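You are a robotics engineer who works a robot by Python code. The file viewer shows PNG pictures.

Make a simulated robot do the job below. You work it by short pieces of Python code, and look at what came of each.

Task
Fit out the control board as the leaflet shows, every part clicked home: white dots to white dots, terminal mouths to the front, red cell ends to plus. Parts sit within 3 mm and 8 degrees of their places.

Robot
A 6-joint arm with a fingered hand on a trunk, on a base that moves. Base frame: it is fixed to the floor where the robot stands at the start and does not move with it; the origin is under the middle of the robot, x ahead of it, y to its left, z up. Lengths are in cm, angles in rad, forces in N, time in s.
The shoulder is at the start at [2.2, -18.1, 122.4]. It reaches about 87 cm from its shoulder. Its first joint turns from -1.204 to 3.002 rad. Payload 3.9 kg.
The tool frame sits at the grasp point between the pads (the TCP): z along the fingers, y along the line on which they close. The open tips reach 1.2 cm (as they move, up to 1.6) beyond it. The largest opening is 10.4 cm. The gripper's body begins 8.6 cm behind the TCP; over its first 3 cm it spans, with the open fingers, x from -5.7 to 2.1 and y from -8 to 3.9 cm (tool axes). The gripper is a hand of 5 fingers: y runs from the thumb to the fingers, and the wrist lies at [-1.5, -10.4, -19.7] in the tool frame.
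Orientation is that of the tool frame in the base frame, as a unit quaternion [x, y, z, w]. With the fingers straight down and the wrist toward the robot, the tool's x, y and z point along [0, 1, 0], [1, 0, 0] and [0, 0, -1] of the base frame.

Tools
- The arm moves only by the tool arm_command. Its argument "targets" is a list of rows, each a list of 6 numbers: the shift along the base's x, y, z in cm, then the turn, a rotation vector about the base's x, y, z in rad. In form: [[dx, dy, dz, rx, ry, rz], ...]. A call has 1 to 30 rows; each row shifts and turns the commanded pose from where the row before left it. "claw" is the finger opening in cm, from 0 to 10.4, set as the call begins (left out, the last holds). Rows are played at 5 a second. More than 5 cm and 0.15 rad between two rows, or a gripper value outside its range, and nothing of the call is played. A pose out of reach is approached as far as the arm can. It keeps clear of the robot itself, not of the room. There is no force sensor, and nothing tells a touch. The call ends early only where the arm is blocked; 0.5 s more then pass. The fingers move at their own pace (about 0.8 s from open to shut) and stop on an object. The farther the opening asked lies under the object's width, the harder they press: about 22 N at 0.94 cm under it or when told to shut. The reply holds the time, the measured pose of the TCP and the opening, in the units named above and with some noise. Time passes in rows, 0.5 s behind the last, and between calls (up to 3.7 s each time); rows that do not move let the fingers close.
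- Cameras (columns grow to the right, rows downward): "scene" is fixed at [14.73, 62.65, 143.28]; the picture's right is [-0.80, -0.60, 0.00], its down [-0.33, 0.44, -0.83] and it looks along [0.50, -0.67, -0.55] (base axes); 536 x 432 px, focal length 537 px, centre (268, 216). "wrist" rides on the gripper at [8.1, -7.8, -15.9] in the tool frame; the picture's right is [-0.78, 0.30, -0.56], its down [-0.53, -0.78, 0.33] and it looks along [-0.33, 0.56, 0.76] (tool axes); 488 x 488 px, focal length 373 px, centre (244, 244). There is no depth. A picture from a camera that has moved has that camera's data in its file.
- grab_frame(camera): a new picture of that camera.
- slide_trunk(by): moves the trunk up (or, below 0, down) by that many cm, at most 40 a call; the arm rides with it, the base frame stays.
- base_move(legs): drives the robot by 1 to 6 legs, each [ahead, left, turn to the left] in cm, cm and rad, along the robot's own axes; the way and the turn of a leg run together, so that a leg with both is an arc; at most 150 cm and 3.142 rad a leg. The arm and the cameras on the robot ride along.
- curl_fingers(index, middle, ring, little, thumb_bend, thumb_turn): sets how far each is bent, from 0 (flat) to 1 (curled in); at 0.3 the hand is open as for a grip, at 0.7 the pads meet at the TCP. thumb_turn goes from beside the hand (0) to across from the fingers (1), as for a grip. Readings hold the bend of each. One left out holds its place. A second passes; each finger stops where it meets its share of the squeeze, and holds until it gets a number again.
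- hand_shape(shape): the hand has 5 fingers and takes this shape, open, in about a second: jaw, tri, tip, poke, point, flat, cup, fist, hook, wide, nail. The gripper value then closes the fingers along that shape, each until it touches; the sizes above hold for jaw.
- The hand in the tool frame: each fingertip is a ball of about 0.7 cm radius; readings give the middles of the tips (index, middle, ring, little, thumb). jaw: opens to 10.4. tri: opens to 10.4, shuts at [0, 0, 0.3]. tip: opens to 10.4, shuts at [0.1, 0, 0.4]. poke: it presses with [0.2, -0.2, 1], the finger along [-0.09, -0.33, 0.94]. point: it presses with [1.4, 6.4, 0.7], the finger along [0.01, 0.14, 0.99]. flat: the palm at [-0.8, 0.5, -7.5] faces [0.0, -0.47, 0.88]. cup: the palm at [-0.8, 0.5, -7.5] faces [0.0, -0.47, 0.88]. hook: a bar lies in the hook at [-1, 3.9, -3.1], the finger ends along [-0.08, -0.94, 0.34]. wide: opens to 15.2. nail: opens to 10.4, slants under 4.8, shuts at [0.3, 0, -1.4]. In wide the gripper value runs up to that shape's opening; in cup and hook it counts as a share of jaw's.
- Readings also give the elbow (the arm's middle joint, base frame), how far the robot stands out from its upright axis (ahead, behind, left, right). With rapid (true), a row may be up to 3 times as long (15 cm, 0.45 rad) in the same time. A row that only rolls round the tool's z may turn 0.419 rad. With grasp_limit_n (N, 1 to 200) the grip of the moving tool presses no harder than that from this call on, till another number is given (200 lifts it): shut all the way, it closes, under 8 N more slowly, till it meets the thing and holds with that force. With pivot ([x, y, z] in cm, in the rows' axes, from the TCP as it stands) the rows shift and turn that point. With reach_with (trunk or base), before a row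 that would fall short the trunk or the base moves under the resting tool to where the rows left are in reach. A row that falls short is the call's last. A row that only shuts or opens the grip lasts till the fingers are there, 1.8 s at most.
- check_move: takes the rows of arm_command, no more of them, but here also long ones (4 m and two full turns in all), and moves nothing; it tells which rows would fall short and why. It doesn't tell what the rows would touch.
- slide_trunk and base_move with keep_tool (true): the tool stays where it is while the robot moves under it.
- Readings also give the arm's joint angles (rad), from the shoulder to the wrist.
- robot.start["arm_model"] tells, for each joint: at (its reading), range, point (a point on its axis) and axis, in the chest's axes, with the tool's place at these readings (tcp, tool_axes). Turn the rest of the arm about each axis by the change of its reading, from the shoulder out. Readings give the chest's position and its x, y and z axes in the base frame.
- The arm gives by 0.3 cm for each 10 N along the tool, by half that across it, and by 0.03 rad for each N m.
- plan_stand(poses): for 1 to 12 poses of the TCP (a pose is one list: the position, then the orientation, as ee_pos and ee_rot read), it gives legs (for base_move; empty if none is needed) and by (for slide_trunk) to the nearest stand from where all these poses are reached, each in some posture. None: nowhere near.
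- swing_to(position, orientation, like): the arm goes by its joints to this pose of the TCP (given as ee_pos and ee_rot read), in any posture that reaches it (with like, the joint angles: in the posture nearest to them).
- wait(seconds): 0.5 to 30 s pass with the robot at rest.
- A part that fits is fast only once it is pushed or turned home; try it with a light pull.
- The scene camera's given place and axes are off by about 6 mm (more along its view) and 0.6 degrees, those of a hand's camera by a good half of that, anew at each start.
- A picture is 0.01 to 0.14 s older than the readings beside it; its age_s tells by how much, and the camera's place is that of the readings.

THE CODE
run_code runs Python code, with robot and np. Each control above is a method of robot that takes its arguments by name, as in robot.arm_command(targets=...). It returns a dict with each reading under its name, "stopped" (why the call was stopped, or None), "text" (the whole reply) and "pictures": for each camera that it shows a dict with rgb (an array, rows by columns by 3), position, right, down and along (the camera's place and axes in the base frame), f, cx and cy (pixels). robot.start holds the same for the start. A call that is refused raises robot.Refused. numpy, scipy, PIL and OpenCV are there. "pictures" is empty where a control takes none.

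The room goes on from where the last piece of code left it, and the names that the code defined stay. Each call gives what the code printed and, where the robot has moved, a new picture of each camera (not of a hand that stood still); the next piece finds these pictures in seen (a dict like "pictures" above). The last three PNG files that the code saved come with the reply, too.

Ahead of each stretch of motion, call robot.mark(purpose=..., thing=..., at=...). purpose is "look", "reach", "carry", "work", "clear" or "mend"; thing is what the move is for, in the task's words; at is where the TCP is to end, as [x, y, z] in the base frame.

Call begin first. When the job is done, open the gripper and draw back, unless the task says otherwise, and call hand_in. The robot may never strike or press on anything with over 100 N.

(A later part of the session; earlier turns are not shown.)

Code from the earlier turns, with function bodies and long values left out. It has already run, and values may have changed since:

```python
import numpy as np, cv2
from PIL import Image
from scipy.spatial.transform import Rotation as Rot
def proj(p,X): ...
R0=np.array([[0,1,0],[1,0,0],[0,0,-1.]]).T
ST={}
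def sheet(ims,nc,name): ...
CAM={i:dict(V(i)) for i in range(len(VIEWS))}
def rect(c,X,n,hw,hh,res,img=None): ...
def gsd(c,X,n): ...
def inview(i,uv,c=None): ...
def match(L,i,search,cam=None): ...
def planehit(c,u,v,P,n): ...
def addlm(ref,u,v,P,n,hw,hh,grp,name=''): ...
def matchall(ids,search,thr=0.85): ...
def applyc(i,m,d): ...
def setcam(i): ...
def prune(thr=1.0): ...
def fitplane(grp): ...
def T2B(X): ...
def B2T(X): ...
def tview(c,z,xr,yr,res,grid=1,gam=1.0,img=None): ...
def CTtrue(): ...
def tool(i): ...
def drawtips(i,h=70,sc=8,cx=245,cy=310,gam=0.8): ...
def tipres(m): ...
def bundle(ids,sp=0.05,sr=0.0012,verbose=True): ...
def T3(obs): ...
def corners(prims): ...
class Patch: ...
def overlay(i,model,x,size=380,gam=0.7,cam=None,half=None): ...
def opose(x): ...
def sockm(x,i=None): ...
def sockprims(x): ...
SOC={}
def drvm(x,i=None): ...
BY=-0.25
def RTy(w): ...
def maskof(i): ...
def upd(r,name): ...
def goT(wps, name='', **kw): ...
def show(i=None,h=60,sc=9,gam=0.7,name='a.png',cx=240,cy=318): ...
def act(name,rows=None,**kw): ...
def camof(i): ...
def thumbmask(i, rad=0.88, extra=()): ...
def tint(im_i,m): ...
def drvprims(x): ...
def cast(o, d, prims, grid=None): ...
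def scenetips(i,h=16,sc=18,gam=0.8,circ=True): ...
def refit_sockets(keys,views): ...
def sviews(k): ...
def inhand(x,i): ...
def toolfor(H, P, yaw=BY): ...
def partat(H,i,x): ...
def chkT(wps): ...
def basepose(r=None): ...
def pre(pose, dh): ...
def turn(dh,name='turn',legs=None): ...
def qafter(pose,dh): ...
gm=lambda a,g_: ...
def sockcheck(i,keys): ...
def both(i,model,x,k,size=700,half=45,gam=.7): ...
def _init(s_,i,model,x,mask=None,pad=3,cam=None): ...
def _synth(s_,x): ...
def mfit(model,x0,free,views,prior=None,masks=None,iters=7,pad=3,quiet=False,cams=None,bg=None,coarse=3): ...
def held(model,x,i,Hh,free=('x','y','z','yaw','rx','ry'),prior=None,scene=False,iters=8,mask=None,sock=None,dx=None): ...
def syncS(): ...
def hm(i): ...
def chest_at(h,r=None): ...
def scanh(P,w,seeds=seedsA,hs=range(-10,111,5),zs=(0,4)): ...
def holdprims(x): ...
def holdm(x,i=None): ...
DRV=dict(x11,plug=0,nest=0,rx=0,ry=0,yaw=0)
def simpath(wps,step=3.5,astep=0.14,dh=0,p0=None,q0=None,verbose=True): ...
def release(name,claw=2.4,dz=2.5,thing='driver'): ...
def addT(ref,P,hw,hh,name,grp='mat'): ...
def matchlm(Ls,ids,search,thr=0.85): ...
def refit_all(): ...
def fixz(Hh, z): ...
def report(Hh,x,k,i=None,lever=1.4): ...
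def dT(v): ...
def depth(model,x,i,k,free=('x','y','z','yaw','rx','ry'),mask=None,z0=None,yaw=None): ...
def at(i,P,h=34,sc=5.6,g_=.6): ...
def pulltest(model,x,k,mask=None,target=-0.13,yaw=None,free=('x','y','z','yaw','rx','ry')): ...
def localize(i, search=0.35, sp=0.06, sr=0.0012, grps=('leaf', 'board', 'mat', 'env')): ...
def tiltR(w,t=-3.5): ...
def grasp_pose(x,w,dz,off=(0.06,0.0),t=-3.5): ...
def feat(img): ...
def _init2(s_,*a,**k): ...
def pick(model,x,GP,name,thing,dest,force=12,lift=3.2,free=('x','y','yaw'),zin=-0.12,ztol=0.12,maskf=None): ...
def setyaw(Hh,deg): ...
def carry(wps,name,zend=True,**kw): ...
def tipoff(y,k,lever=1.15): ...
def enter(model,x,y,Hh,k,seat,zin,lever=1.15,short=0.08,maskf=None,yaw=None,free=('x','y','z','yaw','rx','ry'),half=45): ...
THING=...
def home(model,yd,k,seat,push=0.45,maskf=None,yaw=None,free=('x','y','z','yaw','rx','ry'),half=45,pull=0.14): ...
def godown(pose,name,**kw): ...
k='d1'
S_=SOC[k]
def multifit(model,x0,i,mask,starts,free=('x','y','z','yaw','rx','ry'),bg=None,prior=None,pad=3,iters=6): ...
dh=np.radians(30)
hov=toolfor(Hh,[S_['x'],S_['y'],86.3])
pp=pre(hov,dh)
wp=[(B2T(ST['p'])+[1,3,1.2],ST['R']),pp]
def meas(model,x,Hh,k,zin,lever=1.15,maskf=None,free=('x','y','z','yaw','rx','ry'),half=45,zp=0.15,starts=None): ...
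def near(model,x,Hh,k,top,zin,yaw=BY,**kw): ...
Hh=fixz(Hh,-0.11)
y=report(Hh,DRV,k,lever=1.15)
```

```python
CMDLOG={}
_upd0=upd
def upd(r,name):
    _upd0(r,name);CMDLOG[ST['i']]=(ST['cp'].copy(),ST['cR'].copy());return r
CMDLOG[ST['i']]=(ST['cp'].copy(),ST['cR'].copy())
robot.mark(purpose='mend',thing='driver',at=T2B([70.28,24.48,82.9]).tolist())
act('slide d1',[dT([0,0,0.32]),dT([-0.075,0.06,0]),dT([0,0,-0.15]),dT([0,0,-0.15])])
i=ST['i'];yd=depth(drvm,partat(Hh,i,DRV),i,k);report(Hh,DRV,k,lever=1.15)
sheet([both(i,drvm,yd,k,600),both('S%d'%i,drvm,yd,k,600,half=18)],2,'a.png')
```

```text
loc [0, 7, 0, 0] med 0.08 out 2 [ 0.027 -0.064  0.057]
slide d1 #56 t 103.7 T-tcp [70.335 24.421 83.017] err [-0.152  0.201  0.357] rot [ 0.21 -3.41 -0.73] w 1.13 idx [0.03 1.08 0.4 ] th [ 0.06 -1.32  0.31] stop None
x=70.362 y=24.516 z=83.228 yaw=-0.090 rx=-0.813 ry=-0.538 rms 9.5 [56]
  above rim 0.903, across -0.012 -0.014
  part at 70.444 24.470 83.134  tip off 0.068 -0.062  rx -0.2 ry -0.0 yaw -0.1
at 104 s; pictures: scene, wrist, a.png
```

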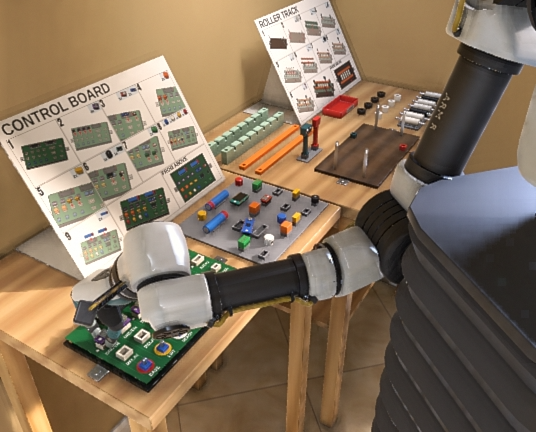

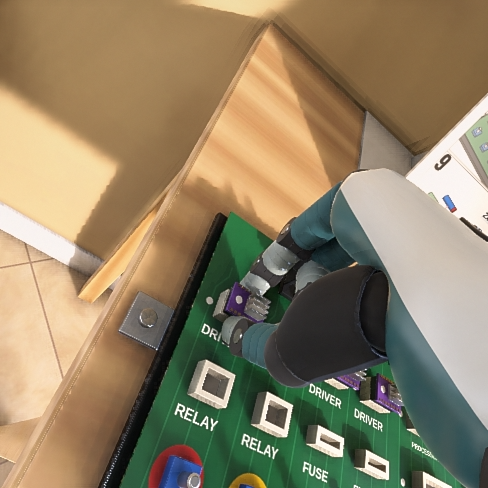

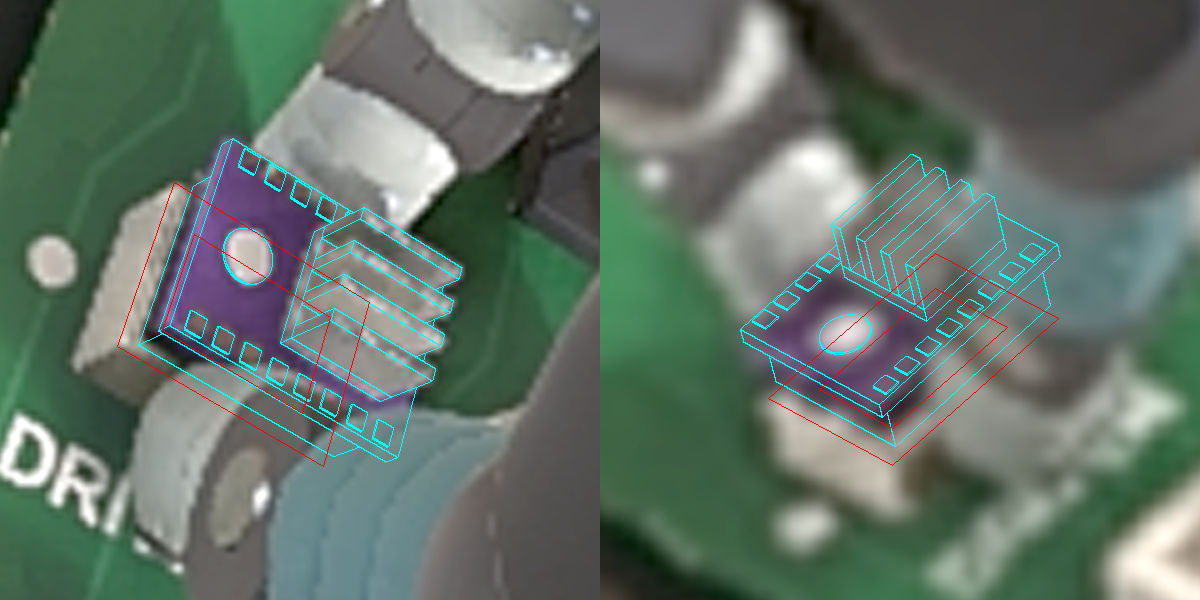

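```python
def push(model,yd,k,seat,force=0.45,maskf=None,yaw=None,free=('x','y','z','yaw','rx','ry'),half=45,dxy=(0,0)):
    travel=max(0,yd['z']-SOC[k]['z']-seat);d1=-travel-force+max(0,(ST['p'][2]-ST['cp'][2]-ST['ez']))
    robot.mark(purpose='work',thing=THING[k],at=(ST['p']-[0,0,travel]).tolist())
    act('push '+k,[dT([dxy[0],dxy[1],d1/2]),dT([0,0,d1/2])])
    i=ST['i'];y=depth(model,dict(yd,z=SOC[k]['z']+seat),i,k,mask=(maskf or thumbmask)(i),yaw=yaw,free=free);print('  force %.0f N'%((ST['p'][2]-ST['cp'][2]-ST['ez'])/0.03))
    sheet([both(i,model,y,k,600,half),both('S%d'%i,model,y,k,600,half*.4)],2,'a.png');return y
def pulltest(model,x,k,maskf=None,pull=0.15,yaw=None,free=('x','y','z','yaw','rx','ry')):
    e=ST['p'][2]-ST['cp'][2];up_=e-(ST['ez']-0.1-pull)+0.09
    z0=ST['p'][2];act('pull '+k,[[0,0,up_*.6,0,0,0],[0,0,up_*.4,0,0,0]]);i=ST['i']
    y=depth(model,x,i,k,mask=(maskf or thumbmask)(i),yaw=yaw,free=free);f=ST['ez']-0.1-(ST['p'][2]-ST['cp'][2])
    print('  tcp rose %.2f, part rose %.2f, pull %.1f N'%(ST['p'][2]-z0,y['z']-x['z'],f/0.03));return y['z']-x['z']<0.05 and f>0.06
yd=push(drvm,yd,k,0.71,dxy=(-0.02,0.02))
if yd['z']-SOC[k]['z']<0.745: print(pulltest(drvm,yd,k))
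```

```text
loc [0, 6, 0, 0] med 0.10 out 2 [-0.042 -0.017  0.094]
push d1 #57 t 104.5 T-tcp [70.311 24.495 82.856] err [-0.156  0.254  0.838] rot [ 0.4  -3.53 -0.73] w 1.13 idx [0.03 1.08 0.4 ] th [-0.02 -1.31  0.24] stop None
x=70.276 y=24.604 z=83.177 yaw=0.746 rx=-1.661 ry=-0.197 rms 9.3 [57]
  above rim 0.701, across -0.007 -0.008
  force 16 N
  loc [0, 7, 0, 0] med 0.13 out 2 [-0.026 -0.042  0.074]
pull d1 #58 t 105.2 T-tcp [70.311 24.468 83.098] err [-0.156  0.227  0.258] rot [ 0.26 -3.38 -0.75] w 1.12 idx [0.03 1.08 0.4 ] th [-0.02 -1.31  0.24] stop None
x=70.282 y=24.591 z=83.402 yaw=-0.199 rx=-1.812 ry=0.406 rms 9.4 [58]
  above rim 0.942, across -0.011 -0.013
  tcp rose 0.24, part rose 0.24, pull -0.1 N
False
at 105 s; pictures: scene, wrist, a.png
```

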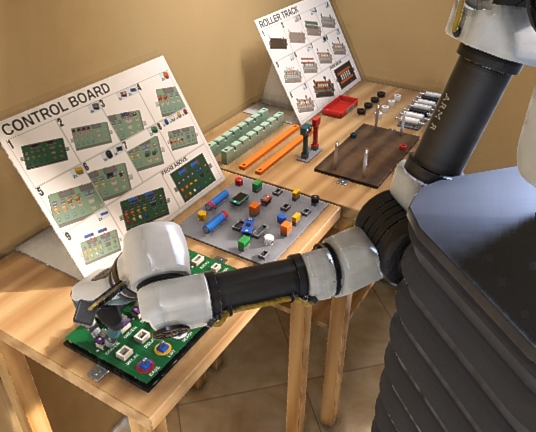

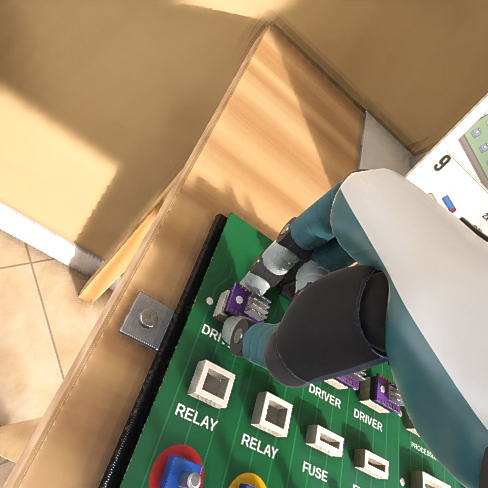

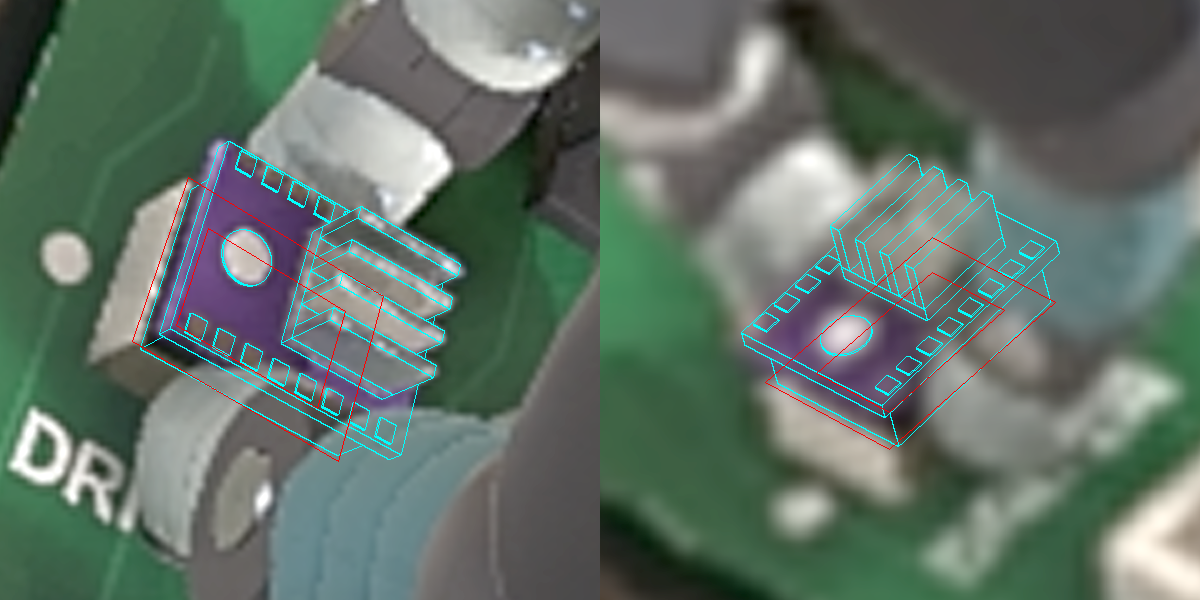

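```python
robot.mark(purpose='mend',thing='driver',at=T2B([70.33,24.3,84.05]).tolist())
robot.arm_command(targets=[[0,0,-0.28,0,0,0]]);ST['cp']=ST['cp']+[0,0,-.28]
act('regrip open',[[0.]*6,dT([0,0,0.7]),dT([0.03,-0.2,0.5])],claw=2.0)
i=ST['i'];yd=depth(drvm,yd,i,k,z0=83.03);print(inhand(yd,i)[0])
sheet([both(i,drvm,yd,k,600),both('S%d'%i,drvm,yd,k,600,half=18)],2,'a.png')
```

```text
loc [0, 7, 0, 0] med 0.10 out 1 [-0.031 -0.023  0.031]
regrip open #59 t 107.6 T-tcp [70.229 24.278 84.148] err [-0.268  0.237  0.388] rot [ 0.25 -3.44 -0.74] w 1.98 idx [0.03 1.73 0.44] th [ 0.1  -1.69  0.35] stop None
x=70.293 y=24.606 z=83.182 yaw=-0.021 rx=-0.687 ry=-0.130 rms 9.0 [59]
  above rim 0.707, across 0.002 0.003
[0.25  0.079 1.127]
at 108 s; pictures: scene, wrist, a.png
```

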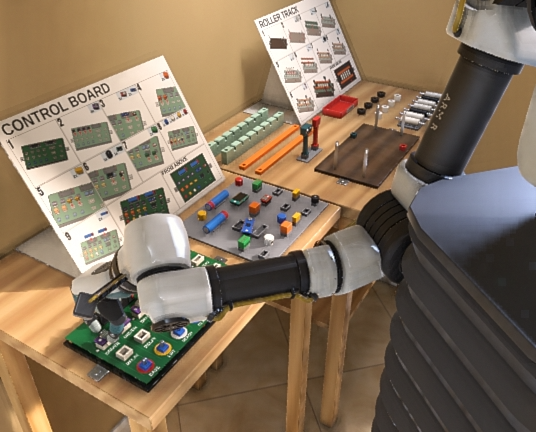

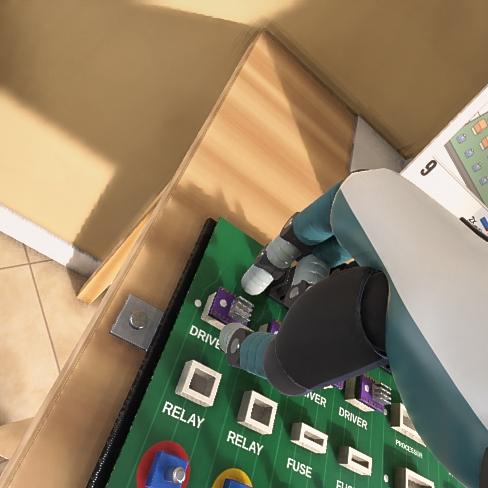

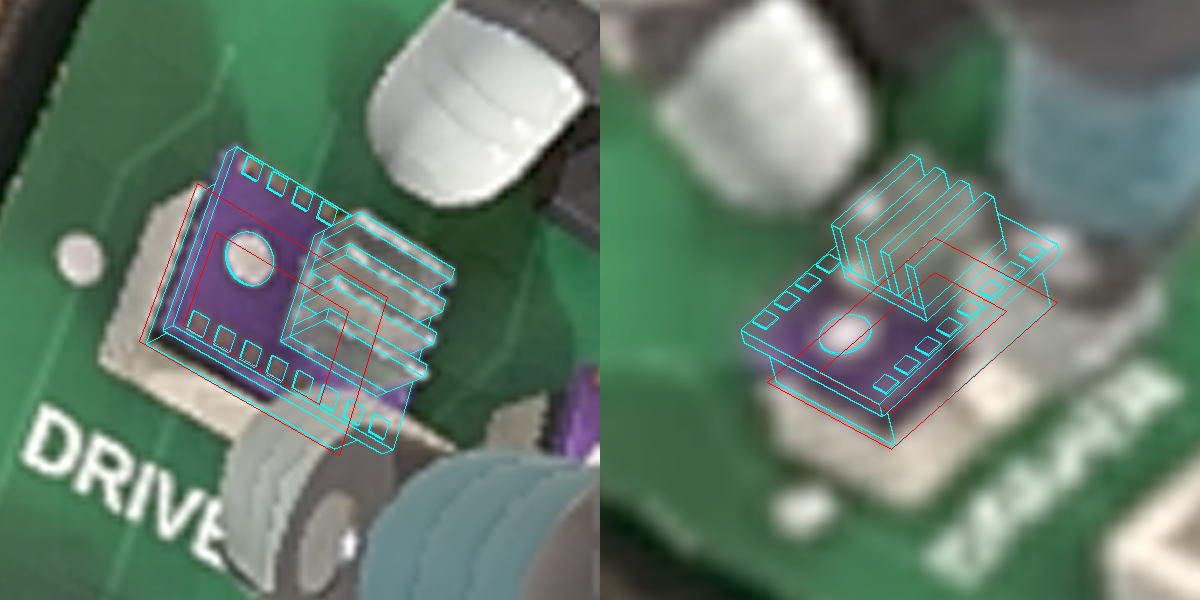

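```python
robot.arm_command(targets=[dT([0.05,0,-0.17])]);ST['cp']=ST['cp']+T2B([.05,0,-.17])
act('press d1',[[0.]*6,[0,0,-0.3,0,0,0],[0,0,-0.3,0,0,0]],claw=0.0,grasp_limit_n=10)
i=ST['i'];yd=depth(drvm,yd,i,k,z0=83.03);print(inhand(yd,i)[0],'force',(ST['p'][2]-ST['cp'][2]-ST['ez'])/.03)
P1=[SOC['d1']['x'],SOC['d1']['y'],82.6];a=at(i,P1)
ok=pulltest(drvm,yd,k,pull=0.2);print(ok)
sheet([a,at(ST['i'],P1)],2,'a.png')
```

```text
loc [0, 6, 0, 0] med 0.13 out 2 [-0.038 -0.032  0.036]
press d1 #60 t 109.9 T-tcp [70.434 24.268 83.904] err [-0.113  0.228  0.915] rot [ 0.38 -3.85 -0.78] w 0.7 idx [0.18 0.75 0.42] th [ 0.04 -1.15  0.19] stop None
x=70.410 y=24.538 z=83.066 yaw=1.198 rx=-3.074 ry=-0.100 rms 10.4 [60]
  above rim 0.768, across 0.019 0.022
[ 0.276 -0.097  0.811] force 18.623276076687983
  loc [0, 7, 0, 0] med 0.12 out 1 [-0.03  -0.023  0.008]
pull d1 #61 t 110.7 T-tcp [70.411 24.231 84.08 ] err [-0.136  0.19   0.142] rot [ 0.07 -3.32 -0.77] w 0.58 idx [0.18 0.75 0.42] th [ 0.1  -1.21  0.24] stop None
x=70.317 y=24.608 z=83.193 yaw=0.364 rx=-0.638 ry=-0.804 rms 9.5 [61]
  above rim 0.739, across 0.013 0.015
  tcp rose 0.18, part rose -0.03, pull 3.8 N
True
at 111 s; pictures: scene, wrist, a.png
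```

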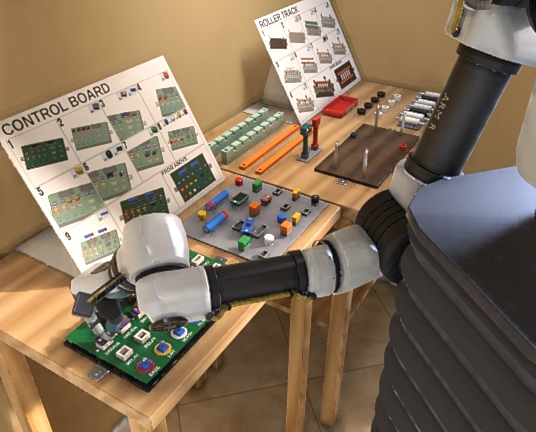

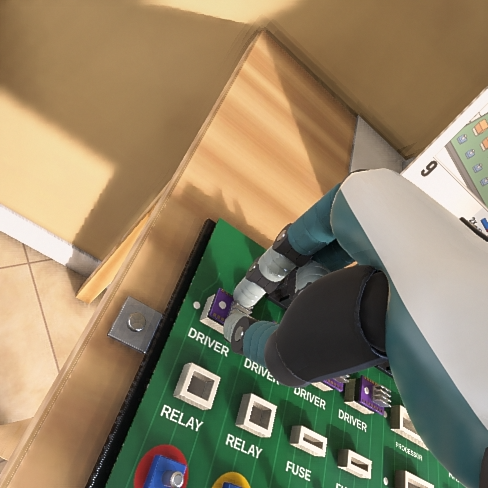

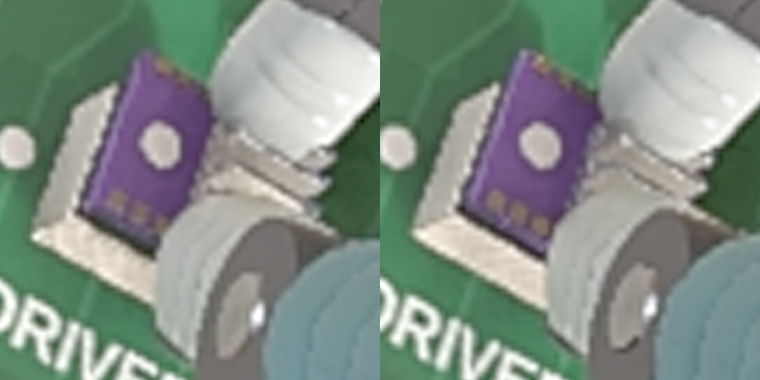

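```python
def pcbprims(x):
    a,b=x['a'],x['b'];i_=x['i']
    P=[('box',(-a,-b,-x['tp']),(a,b,0),'pcb'),('box',(-a+i_,-b+i_,-x['hb']),(a-i_,b-i_,-x['tp']),'body'),('cyl',(0,x['dy']),x['dr'],0,0.02,2,'dot',1),
       ('box',(-x['ha'],x['hy']-x['hl'],0),(x['ha'],x['hy']+x['hl'],x['hh']),'chip')]
    if 'ua' in x:P.append(('box',(-x['ua'],x['uy']-x['ul'],0),(x['ua'],x['uy']+x['ul'],x['uh']),'usb'))
    n=x['n']
    for sx in(-1,1):
        for k in range(n):
            y=(k-(n-1)/2)*0.254;P.append(('box',(sx*x['px']-.08,y-.075,0),(sx*x['px']+.08,y+.075,0.02),'pcb','pin%d_'%sx))
    if x.get('nest'):P+=[('box',(-x['na'],-x['nb'],-x['nz']-x['nh']),(x['na'],x['nb'],-x['nz']),'nest')]
    return P
def pcbm(x,i=None):return (*opose(x),pcbprims(x))
Image.fromarray(np.hstack([tview(CAM[j],81.82,(64,73),(-16.5,-8.5),0.0135,gam=0.7) for j in(7,50)])).save('a.png')
Image.fromarray(np.hstack([tview(CAM[11],81.93,(68,78),(-25,-16.5),0.0135,gam=0.6),tview(CAM[9],81.85,(68,78),(-25,-16.5),0.0135,gam=0.6)])).save('b.png')
```

```text
at 111 s; pictures: a.png, b.png
```

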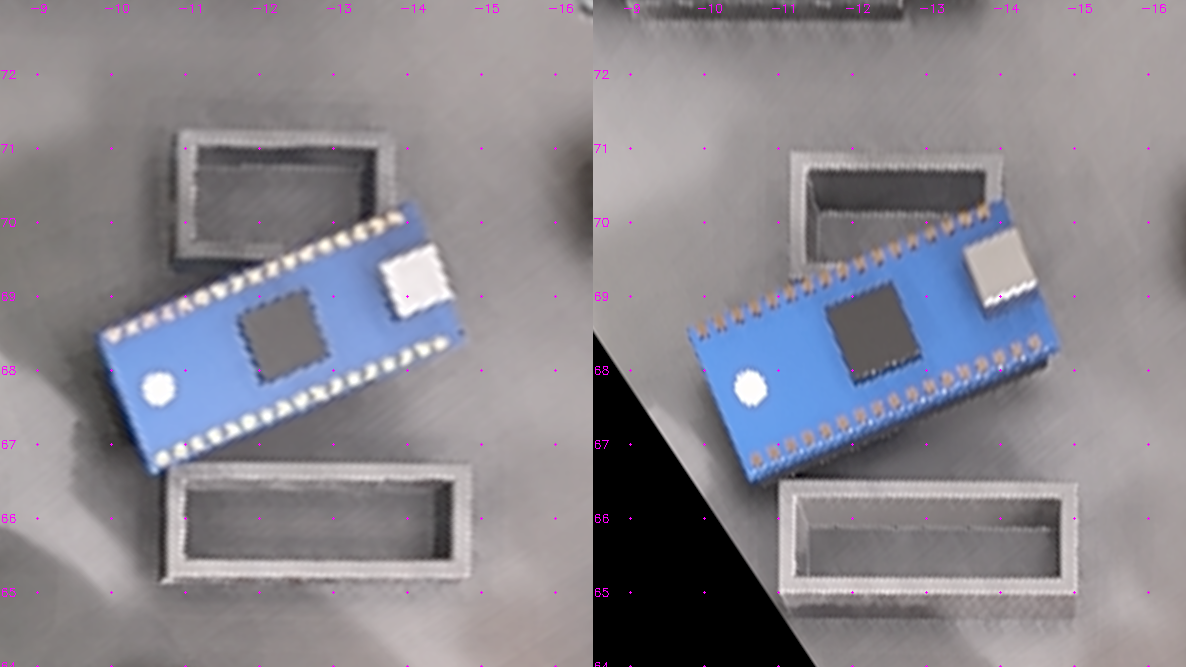

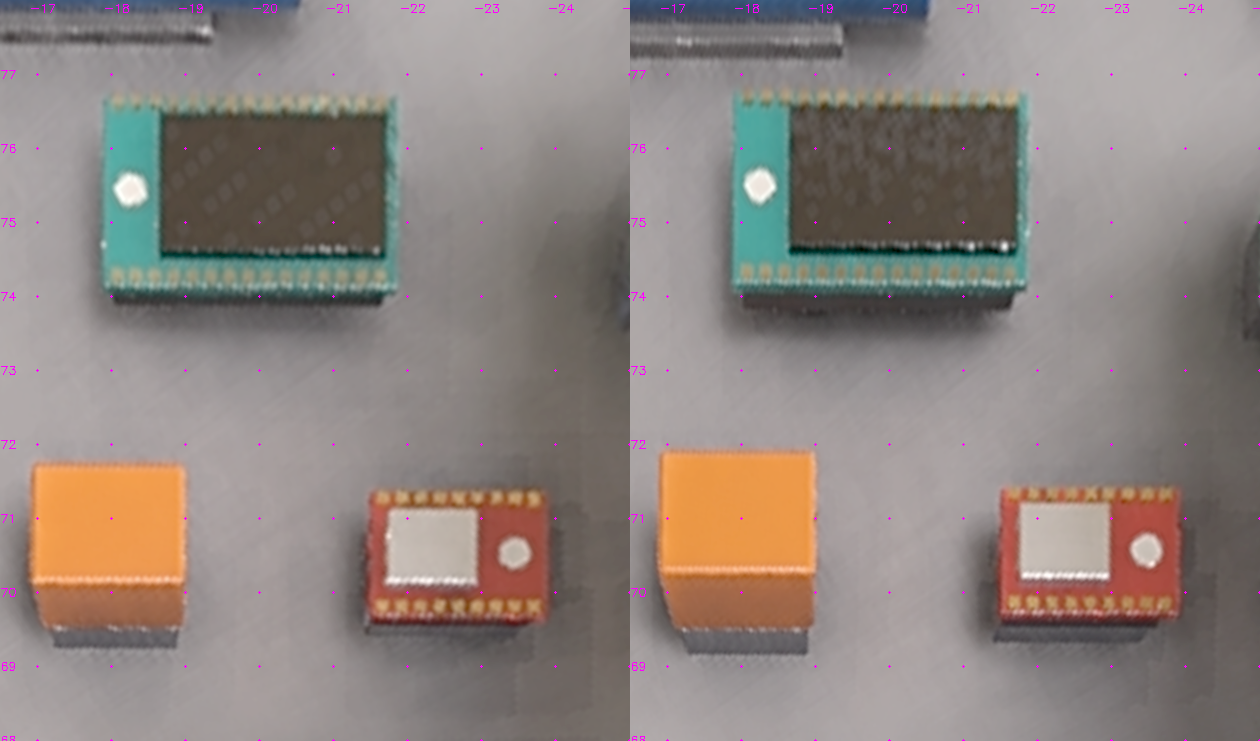

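```python
import inspect
names=['release','pick','near','enter','push','pulltest','meas','depth','goT','act','turn','pre','qafter','simpath','grasp_pose','toolfor','partat','inhand','fixz','setyaw','report','tipoff']
names=['release','godown','go','upd','rows_path','mfit','multifit','held','thumbmask','pcbprims','pcbm','opose','tiltR','RTy','sockm']
names=['overlay','both','at','show','sheet','crop','gm','tview','T3','maskof','hm','drvm','holdm','scanh','chkT','addlm']
P=[68.45,-12.3,81.8]
ims=[]
for i in [0,2,7,8,9,11,12,20,21,22,35,49,50,51]:
    c=CAM[i];uv=proj(c,T2B(P));d=np.linalg.norm(c['position']-T2B(P))
    if 10<uv[0]<478 and 10<uv[1]<478:
        h=4.2*373/d;im=at(i,P,h,400/(2*h),.6);im=np.ascontiguousarray(im);cv2.putText(im,'%s d%.0f'%(i,d),(5,20),0,.7,(255,255,0),2);ims.append(im)
sheet(ims,4,'a.png')
Image.fromarray(tview(CAM[50],81.6,(58,83),(-31,-4),0.03,gam=.6)).save('b.png')
```

```text
at 111 s; pictures: a.png, b.png
```

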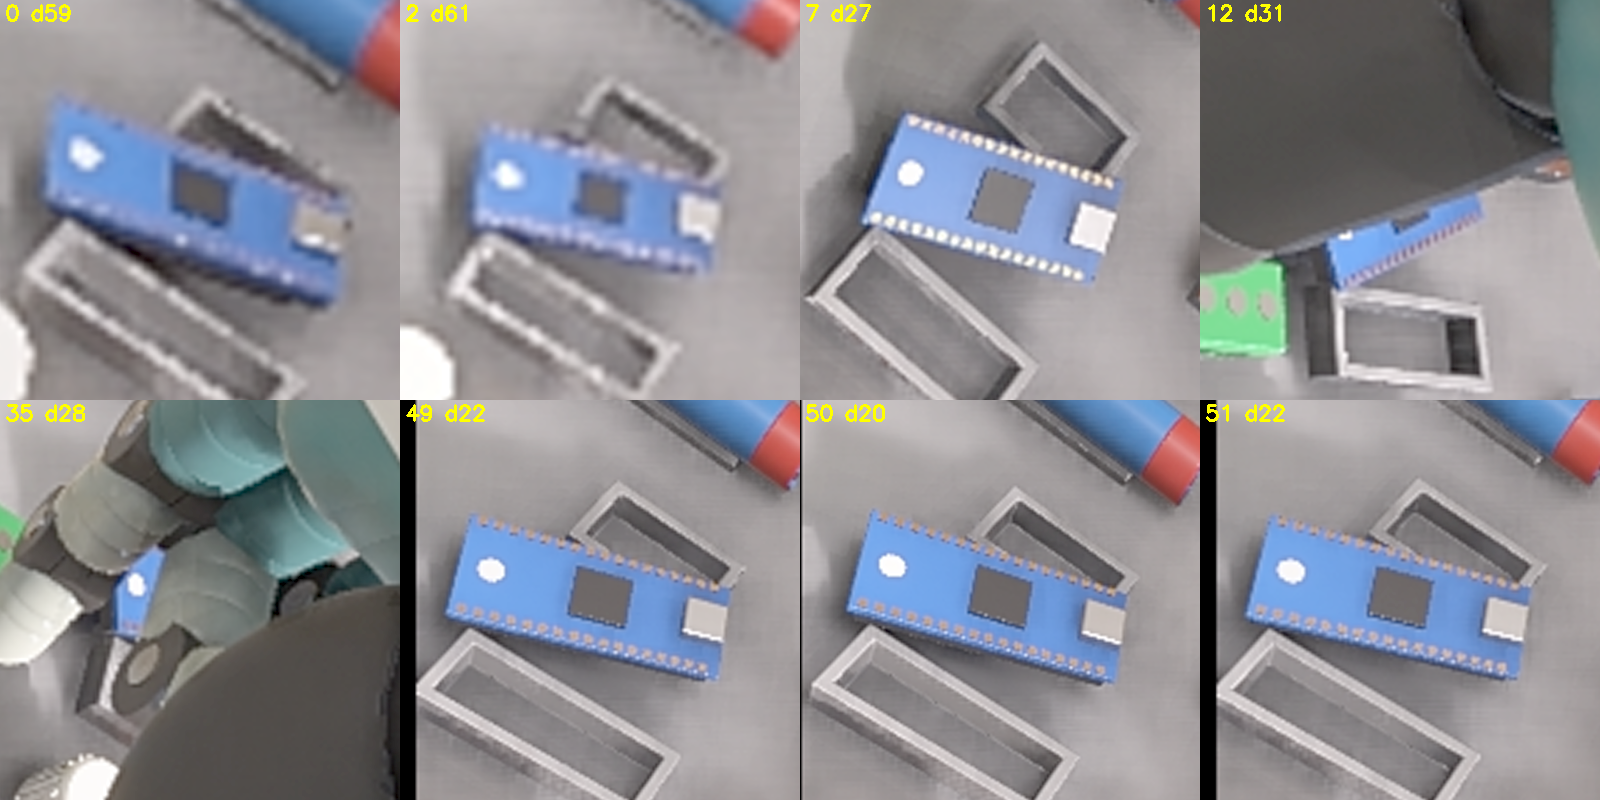

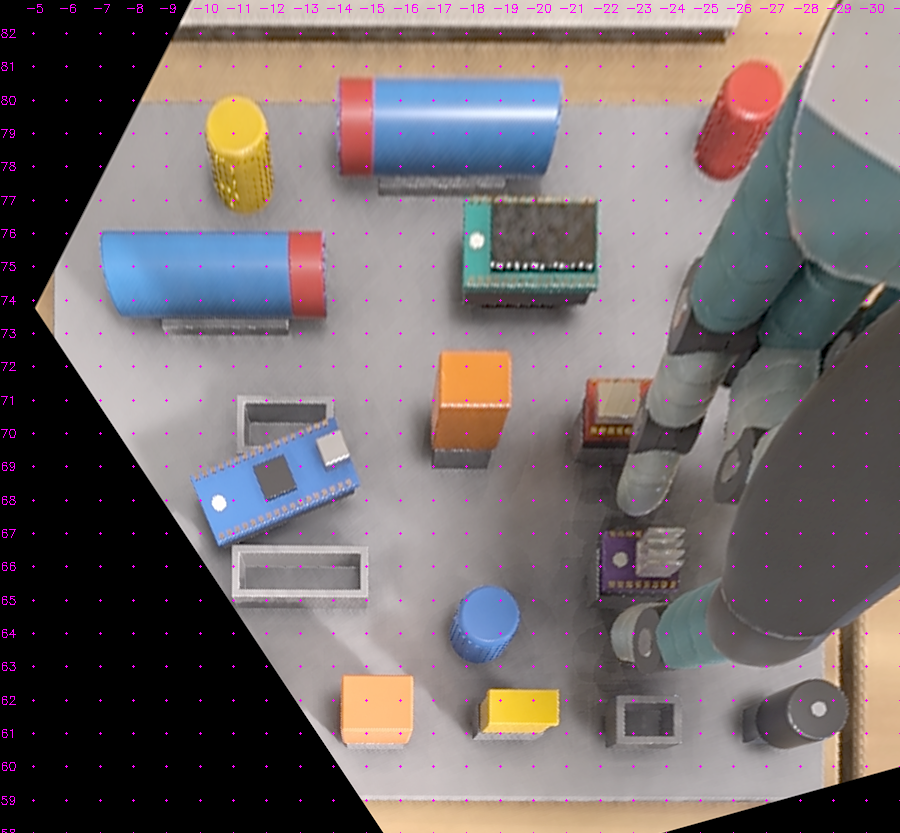

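```python
PROC=dict(x=68.45,y=-12.3,z=81.81,yaw=22,rx=0,ry=0,a=1.0,b=2.25,tp=0.16,i=0.12,hb=0.8,dy=1.85,dr=0.22,ha=0.5,hy=0,hl=0.5,hh=0.1,ua=0.38,uy=-1.9,ul=0.38,uh=0.28,n=17,px=0.85)
V=[7,49,50,51]
PROC=mfit(pcbm,PROC,['x','y','z','yaw','a','b','dy','hy','uy'],V,masks={i:hm(i) for i in V},iters=5)
PROC=mfit(pcbm,PROC,['x','y','z','yaw','rx','ry','a','b','dy','dr','ha','hl','hy','hh','ua','uy','ul','uh','px','tp','i'],V,masks={i:hm(i) for i in V},iters=6,coarse=0)
sheet([overlay(i,pcbm,PROC,600,.6) for i in V],2,'a.png')
```

```text
x=68.409 y=-12.255 z=81.825 yaw=22.382 a=0.929 b=2.283 dy=1.747 hy=-0.057 uy=-1.906 rms 9.7 [7, 49, 50, 51]
x=68.414 y=-12.244 z=81.870 yaw=22.387 rx=-0.811 ry=-4.735 a=0.898 b=2.274 dy=1.738 dr=0.217 ha=0.491 hl=0.471 hy=-0.060 hh=0.064 ua=0.405 uy=-1.906 ul=0.385 uh=0.282 px=0.887 tp=0.430 i=0.095 rms 8.1 [7, 49, 50, 51]
at 111 s; pictures: a.png
```

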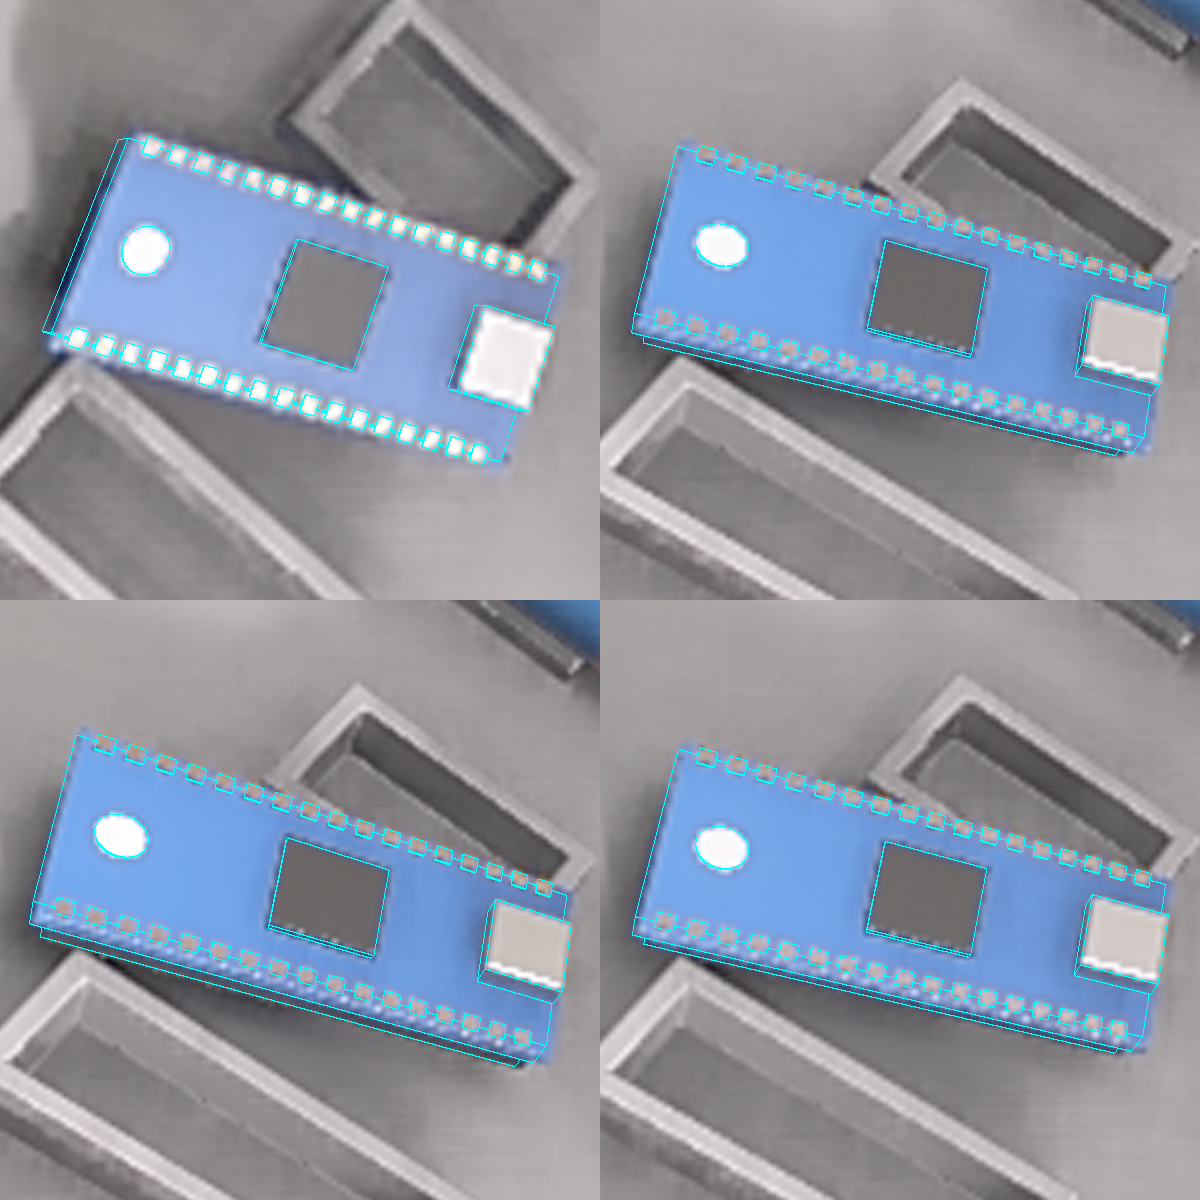

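```python
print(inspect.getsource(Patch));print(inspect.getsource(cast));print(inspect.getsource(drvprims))
PROC.update(a=1.02,tp=0.16,i=0.12,ry=0,rx=0,b=2.3)
PROC=mfit(pcbm,PROC,['x','y','z','yaw','rx','ry','a','b','dy','dr','ha','hl','hy','hh','ua','uy','ul','uh','px'],V,masks={i:hm(i) for i in V},iters=6,coarse=0)
sheet([overlay(i,pcbm,PROC,600,.6) for i in V],2,'a.png')
```

```text
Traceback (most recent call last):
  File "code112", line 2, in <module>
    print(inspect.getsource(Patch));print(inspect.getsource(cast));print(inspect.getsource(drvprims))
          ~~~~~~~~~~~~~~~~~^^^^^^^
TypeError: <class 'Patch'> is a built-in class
at 111 s; pictures: none, as the robot has not moved
```

```python
PROC.update(a=1.02,tp=0.16,i=0.12,ry=0,rx=0,b=2.3)
PROC=mfit(pcbm,PROC,['x','y','z','yaw','rx','ry','a','b','dy','dr','ha','hl','hy','hh','ua','uy','ul','uh','px'],V,masks={i:hm(i) for i in V},iters=6,coarse=0)
sheet([overlay(i,pcbm,PROC,600,.6) for i in V],2,'a.png')
```

```text
x=68.407 y=-12.245 z=81.875 yaw=22.633 rx=-0.396 ry=-7.026 a=0.946 b=2.275 dy=1.737 dr=0.215 ha=0.478 hl=0.471 hy=-0.059 hh=0.072 ua=0.397 uy=-1.902 ul=0.386 uh=0.305 px=0.871 rms 8.4 [7, 49, 50, 51]
at 111 s; pictures: a.png
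```

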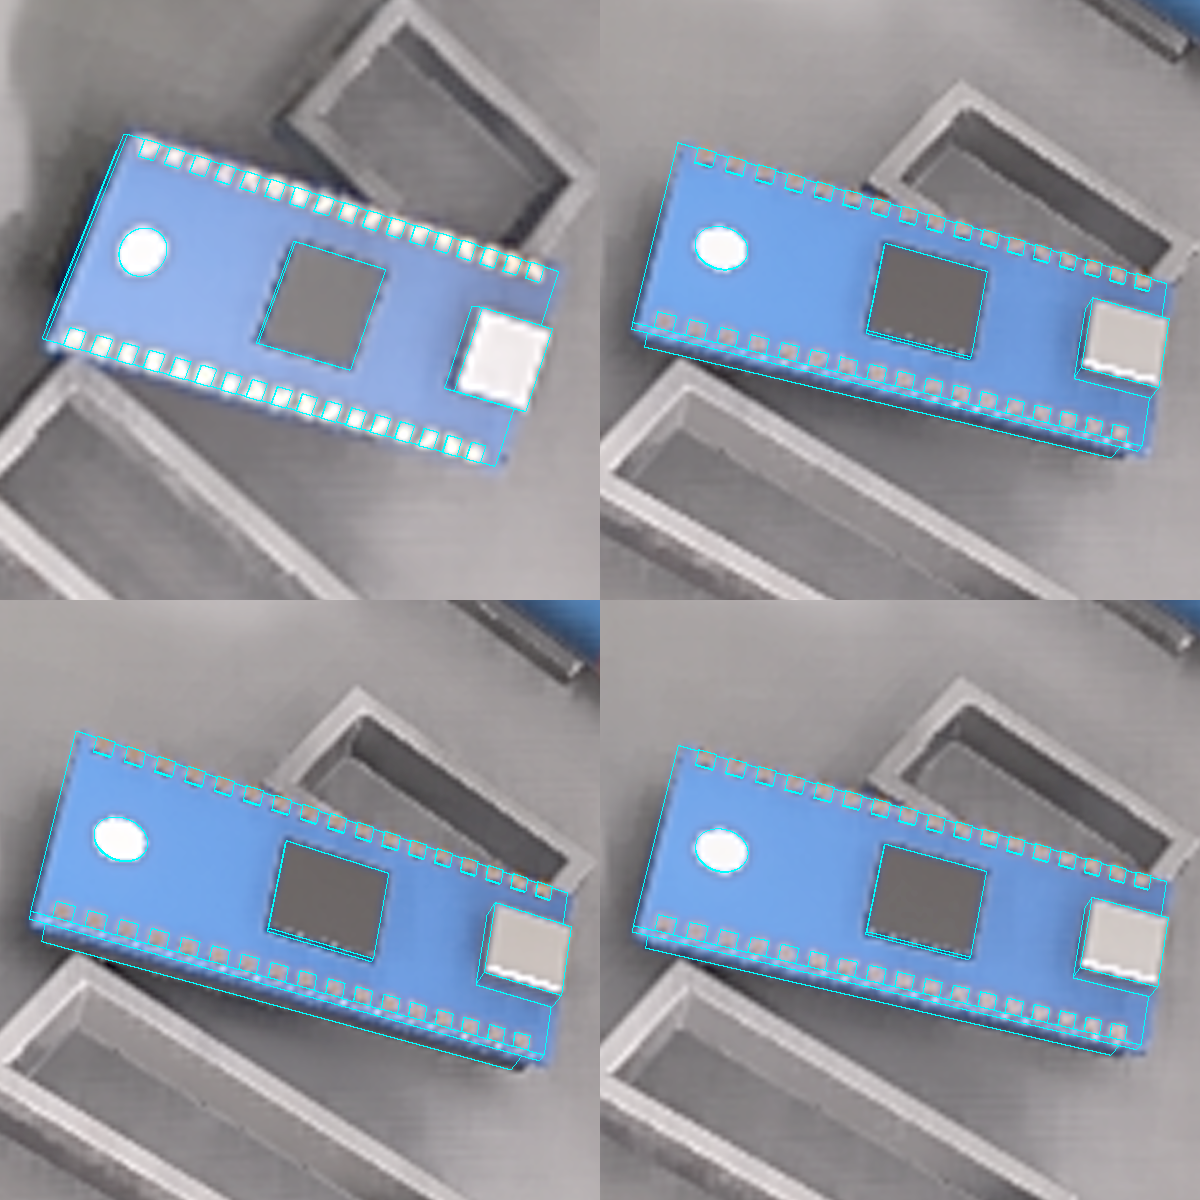

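```python
print(np.array(ST['r']['fingertips']))
def mk_mask(i,model,x,grow=2):
    c=CAM[i];pos,R,pr=model(x,i);uv=proj(c,corners(pr[:2])@R.T+pos)
    m=np.zeros(c['rgb'].shape[:2],np.uint8);cv2.fillConvexPoly(m,cv2.convexHull(np.round(uv-.5).astype(np.int32)),1)
    return cv2.dilate(m,np.ones((2*grow+1,2*grow+1),np.uint8))
N1=dict(x=66.08,y=-12.95,z=81.2,a=.5,b=1.79,t=.25,h=.73,dp=.7,yaw=0);N2=dict(x=70.6,y=-12.5,z=81.2,a=.6,b=1.2,t=.25,h=.73,dp=.7,yaw=0)
ms={i:hm(i)|mk_mask(i,pcbm,PROC) for i in V}
N1=mfit(sockm,N1,['x','y','z','a','b','t','h','dp','yaw'],V,masks=ms);N2=mfit(sockm,N2,['x','y','z','a','b','t','h','yaw'],V,masks=ms)
sheet([overlay(i,sockm,n,400,.6) for n in(N1,N2) for i in(7,50)],4,'a.png')
for w in (22.6,112.6,-67.4):print('pick',w,scanh([68.4,-12.25,82.1],w))
for w in (0,90,-90):print('place',w,scanh([70.28,7.44,82.9],w))
for w in (0,90,-90,180):print('radio pick',w,scanh([70.52,-22.65,82.1],w));print('radio place',w,scanh([70.26,1.74,82.9],w))
```

```text
[[ 0.18  0.75  0.42]
 [-0.96 -0.35 -5.79]
 [-2.48 -0.53 -6.55]
 [-3.7  -0.59 -7.01]
 [ 0.1  -1.21  0.24]]
x=66.083 y=-12.960 z=81.176 a=0.561 b=1.866 t=0.232 h=0.336 dp=0.700 yaw=-0.309 rms 5.0 [7, 49, 50, 51]
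x=70.588 y=-12.503 z=81.181 a=0.658 b=1.257 t=0.219 h=0.842 yaw=-0.242 rms 4.1 [7, 49, 50, 51]
pick 22.6 -5(s34,m4) 0(s37,m13) 5(s40,m22) 10(s41,m30) 15(s41,m36) 20(s39,m42) 25(s37,m47) 30(s34,m58) 35(s27,m69) 40(s15,m53) 45(s0,m12)
pick 112.6 25(s10,m21) 30(s15,m26) 35(s18,m36) 40(s19,m48) 45(s18,m60) 50(s15,m74) 55(s11,m38)
pick -67.4 10(s33,m2) 15(s36,m11) 20(s38,m19) 25(s40,m25) 30(s42,m30) 35(s41,m34) 40(s37,m30) 45(s31,m28) 50(s24,m30) 55(s16,m39)
place 0 30(s40,m5) 35(s42,m11) 40(s43,m16) 45(s42,m23) 50(s39,m33) 55(s33,m44) 60(s26,m55) 65(s17,m47)
place 90 10(s8,m5) 15(s17,m14) 20(s23,m23) 25(s27,m32) 30(s30,m42) 35(s32,m53) 40(s33,m61) 45(s32,m68) 50(s28,m74) 55(s22,m82) 60(s11,m54)
place -90 35(s25,m9) 40(s29,m11) 45(s32,m5) 75(s17,m5)
radio pick 0 -10(s22,m8) -5(s27,m17) 0(s32,m25) 5(s35,m34) 10(s36,m44) 15(s37,m50) 20(s36,m56) 25(s33,m60) 30(s28,m70) 35(s19,m65) 40(s6,m31)
radio place 0 20(s40,m3) 25(s41,m9) 30(s42,m15) 35(s43,m20) 40(s41,m28) 45(s37,m39) 50(s31,m50) 55(s23,m59) 60(s12,m36)
radio pick 90 35(s4,m51) 40(s8,m61) 45(s10,m70) 50(s10,m44) 55(s10,m14)
radio place 90 10(s10,m16) 15(s18,m24) 20(s23,m33) 25(s27,m43) 30(s29,m48) 35(s30,m57) 40(s30,m69) 45(s27,m75) 50(s22,m88) 55(s12,m60)
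radio pick -90 5(s7,m13) 10(s16,m21) 15(s22,m29) 20(s26,m37) 25(s29,m36) 30(s31,m31) 35(s31,m27) 40(s28,m26) 45(s23,m29) 50(s16,m40) 55(s2,m20)
radio place -90 25(s23,m2) 30(s27,m10) 35(s31,m15) 40(s34,m9) 45(s36,m3) 70(s16,m10)
radio pick 180 
radio place 180 60(s18,m3) 65(s18,m18) 70(s15,m33) 75(s9,m43)
at 111 s; pictures: a.png
```

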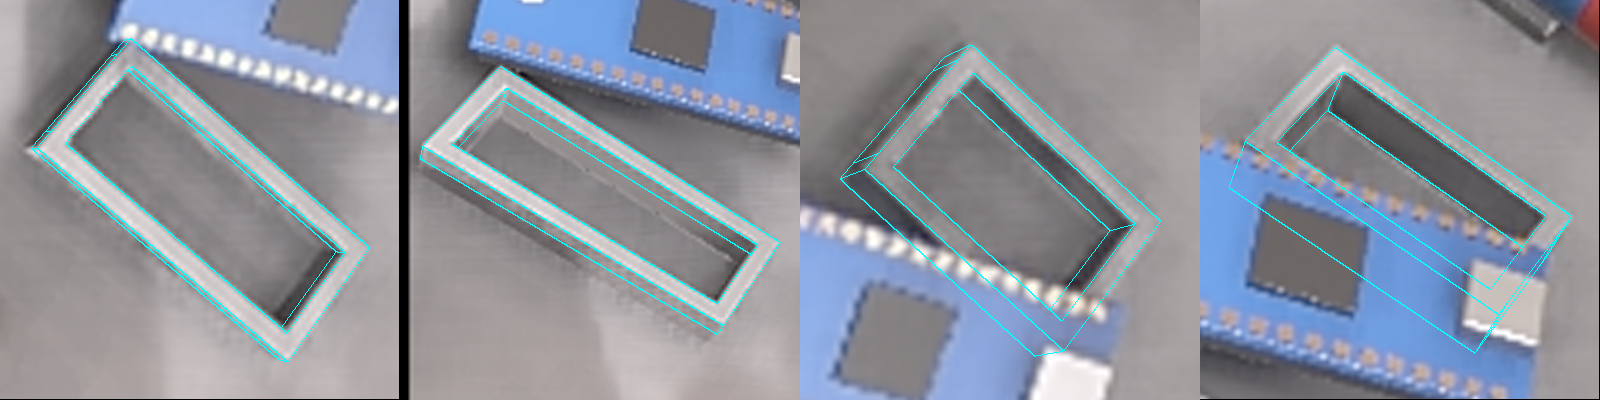

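```python
PP={'radio':[70.52,-22.65,81.9],'disp':[75.45,-19.87,81.8],'rA':[70.5,-17.9,82.3],'rB':[61.6,-15.2,82.3],'fA':[66.15,-27.6,82],'fB':[61.6,-19.3,82],'buzz':[61.5,-27.9,82],'tA':[74.97,-26.3,82.2],'tB':[66.11,-7.12,82.2]}
def goodviews(P,n=8,cand=None):
    out=[]
    for i in cand or range(len(CAM)):
        if i not in CAM:continue
        c=CAM[i];X=T2B(P);uv=proj(c,X);d=np.linalg.norm(c['position']-X)
        if (X-c['position'])@c['along']>5 and 15<uv[0]<473 and 15<uv[1]<473:
            r_=int(1.3*373/d);m=hm(i)[max(0,int(uv[1])-r_):int(uv[1])+r_,max(0,int(uv[0])-r_):int(uv[0])+r_]
            if m.mean()<0.15:out.append((d,i))
    return [i for d,i in sorted(out)][:n]
def gal(P,vs,hw=2.4,sz=260):
    ims=[]
    for i in vs:
        d=np.linalg.norm(CAM[i]['position']-T2B(P));h=hw*373/d;im=np.ascontiguousarray(at(i,P,h,sz/(2*h),.6));cv2.putText(im,'%s d%.0f'%(i,d),(3,14),0,.5,(255,0,255),1);ims.append(im)
    return ims
rows=[]
for k in ['tB','tA','radio','rA','disp']:
    vs=goodviews(PP[k],40,[j for j in CAM if not isinstance(j,str)]);print(k,vs)
    sel=[];
    for i in vs:
        if all(np.linalg.norm(CAM[i]['position']-CAM[j]['position'])>3.5 for j in sel):sel.append(i)
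    print('  ',sel);g=gal(PP[k],sel[:6]);rows+=g+[np.zeros_like(g[0])]*(6-len(g))
sheet(rows,6,'a.png')
```

```text
tB [7, 0, 2, 1]
   [7, 0, 2, 1]
tA [11, 8, 0, 2, 1]
   [11, 0, 2, 1]
radio [9, 10, 11, 8, 51, 7, 0, 2, 1]
   [9, 11, 51, 7, 0, 2, 1]
rA [9, 10, 50, 11, 49, 51, 8, 7, 0, 2, 1]
   [9, 50, 11, 7, 0, 2, 1]
disp [9, 10, 11, 50, 8, 49, 51, 0, 2, 1]
   [9, 11, 50, 0, 2, 1]
at 111 s; pictures: a.png
```

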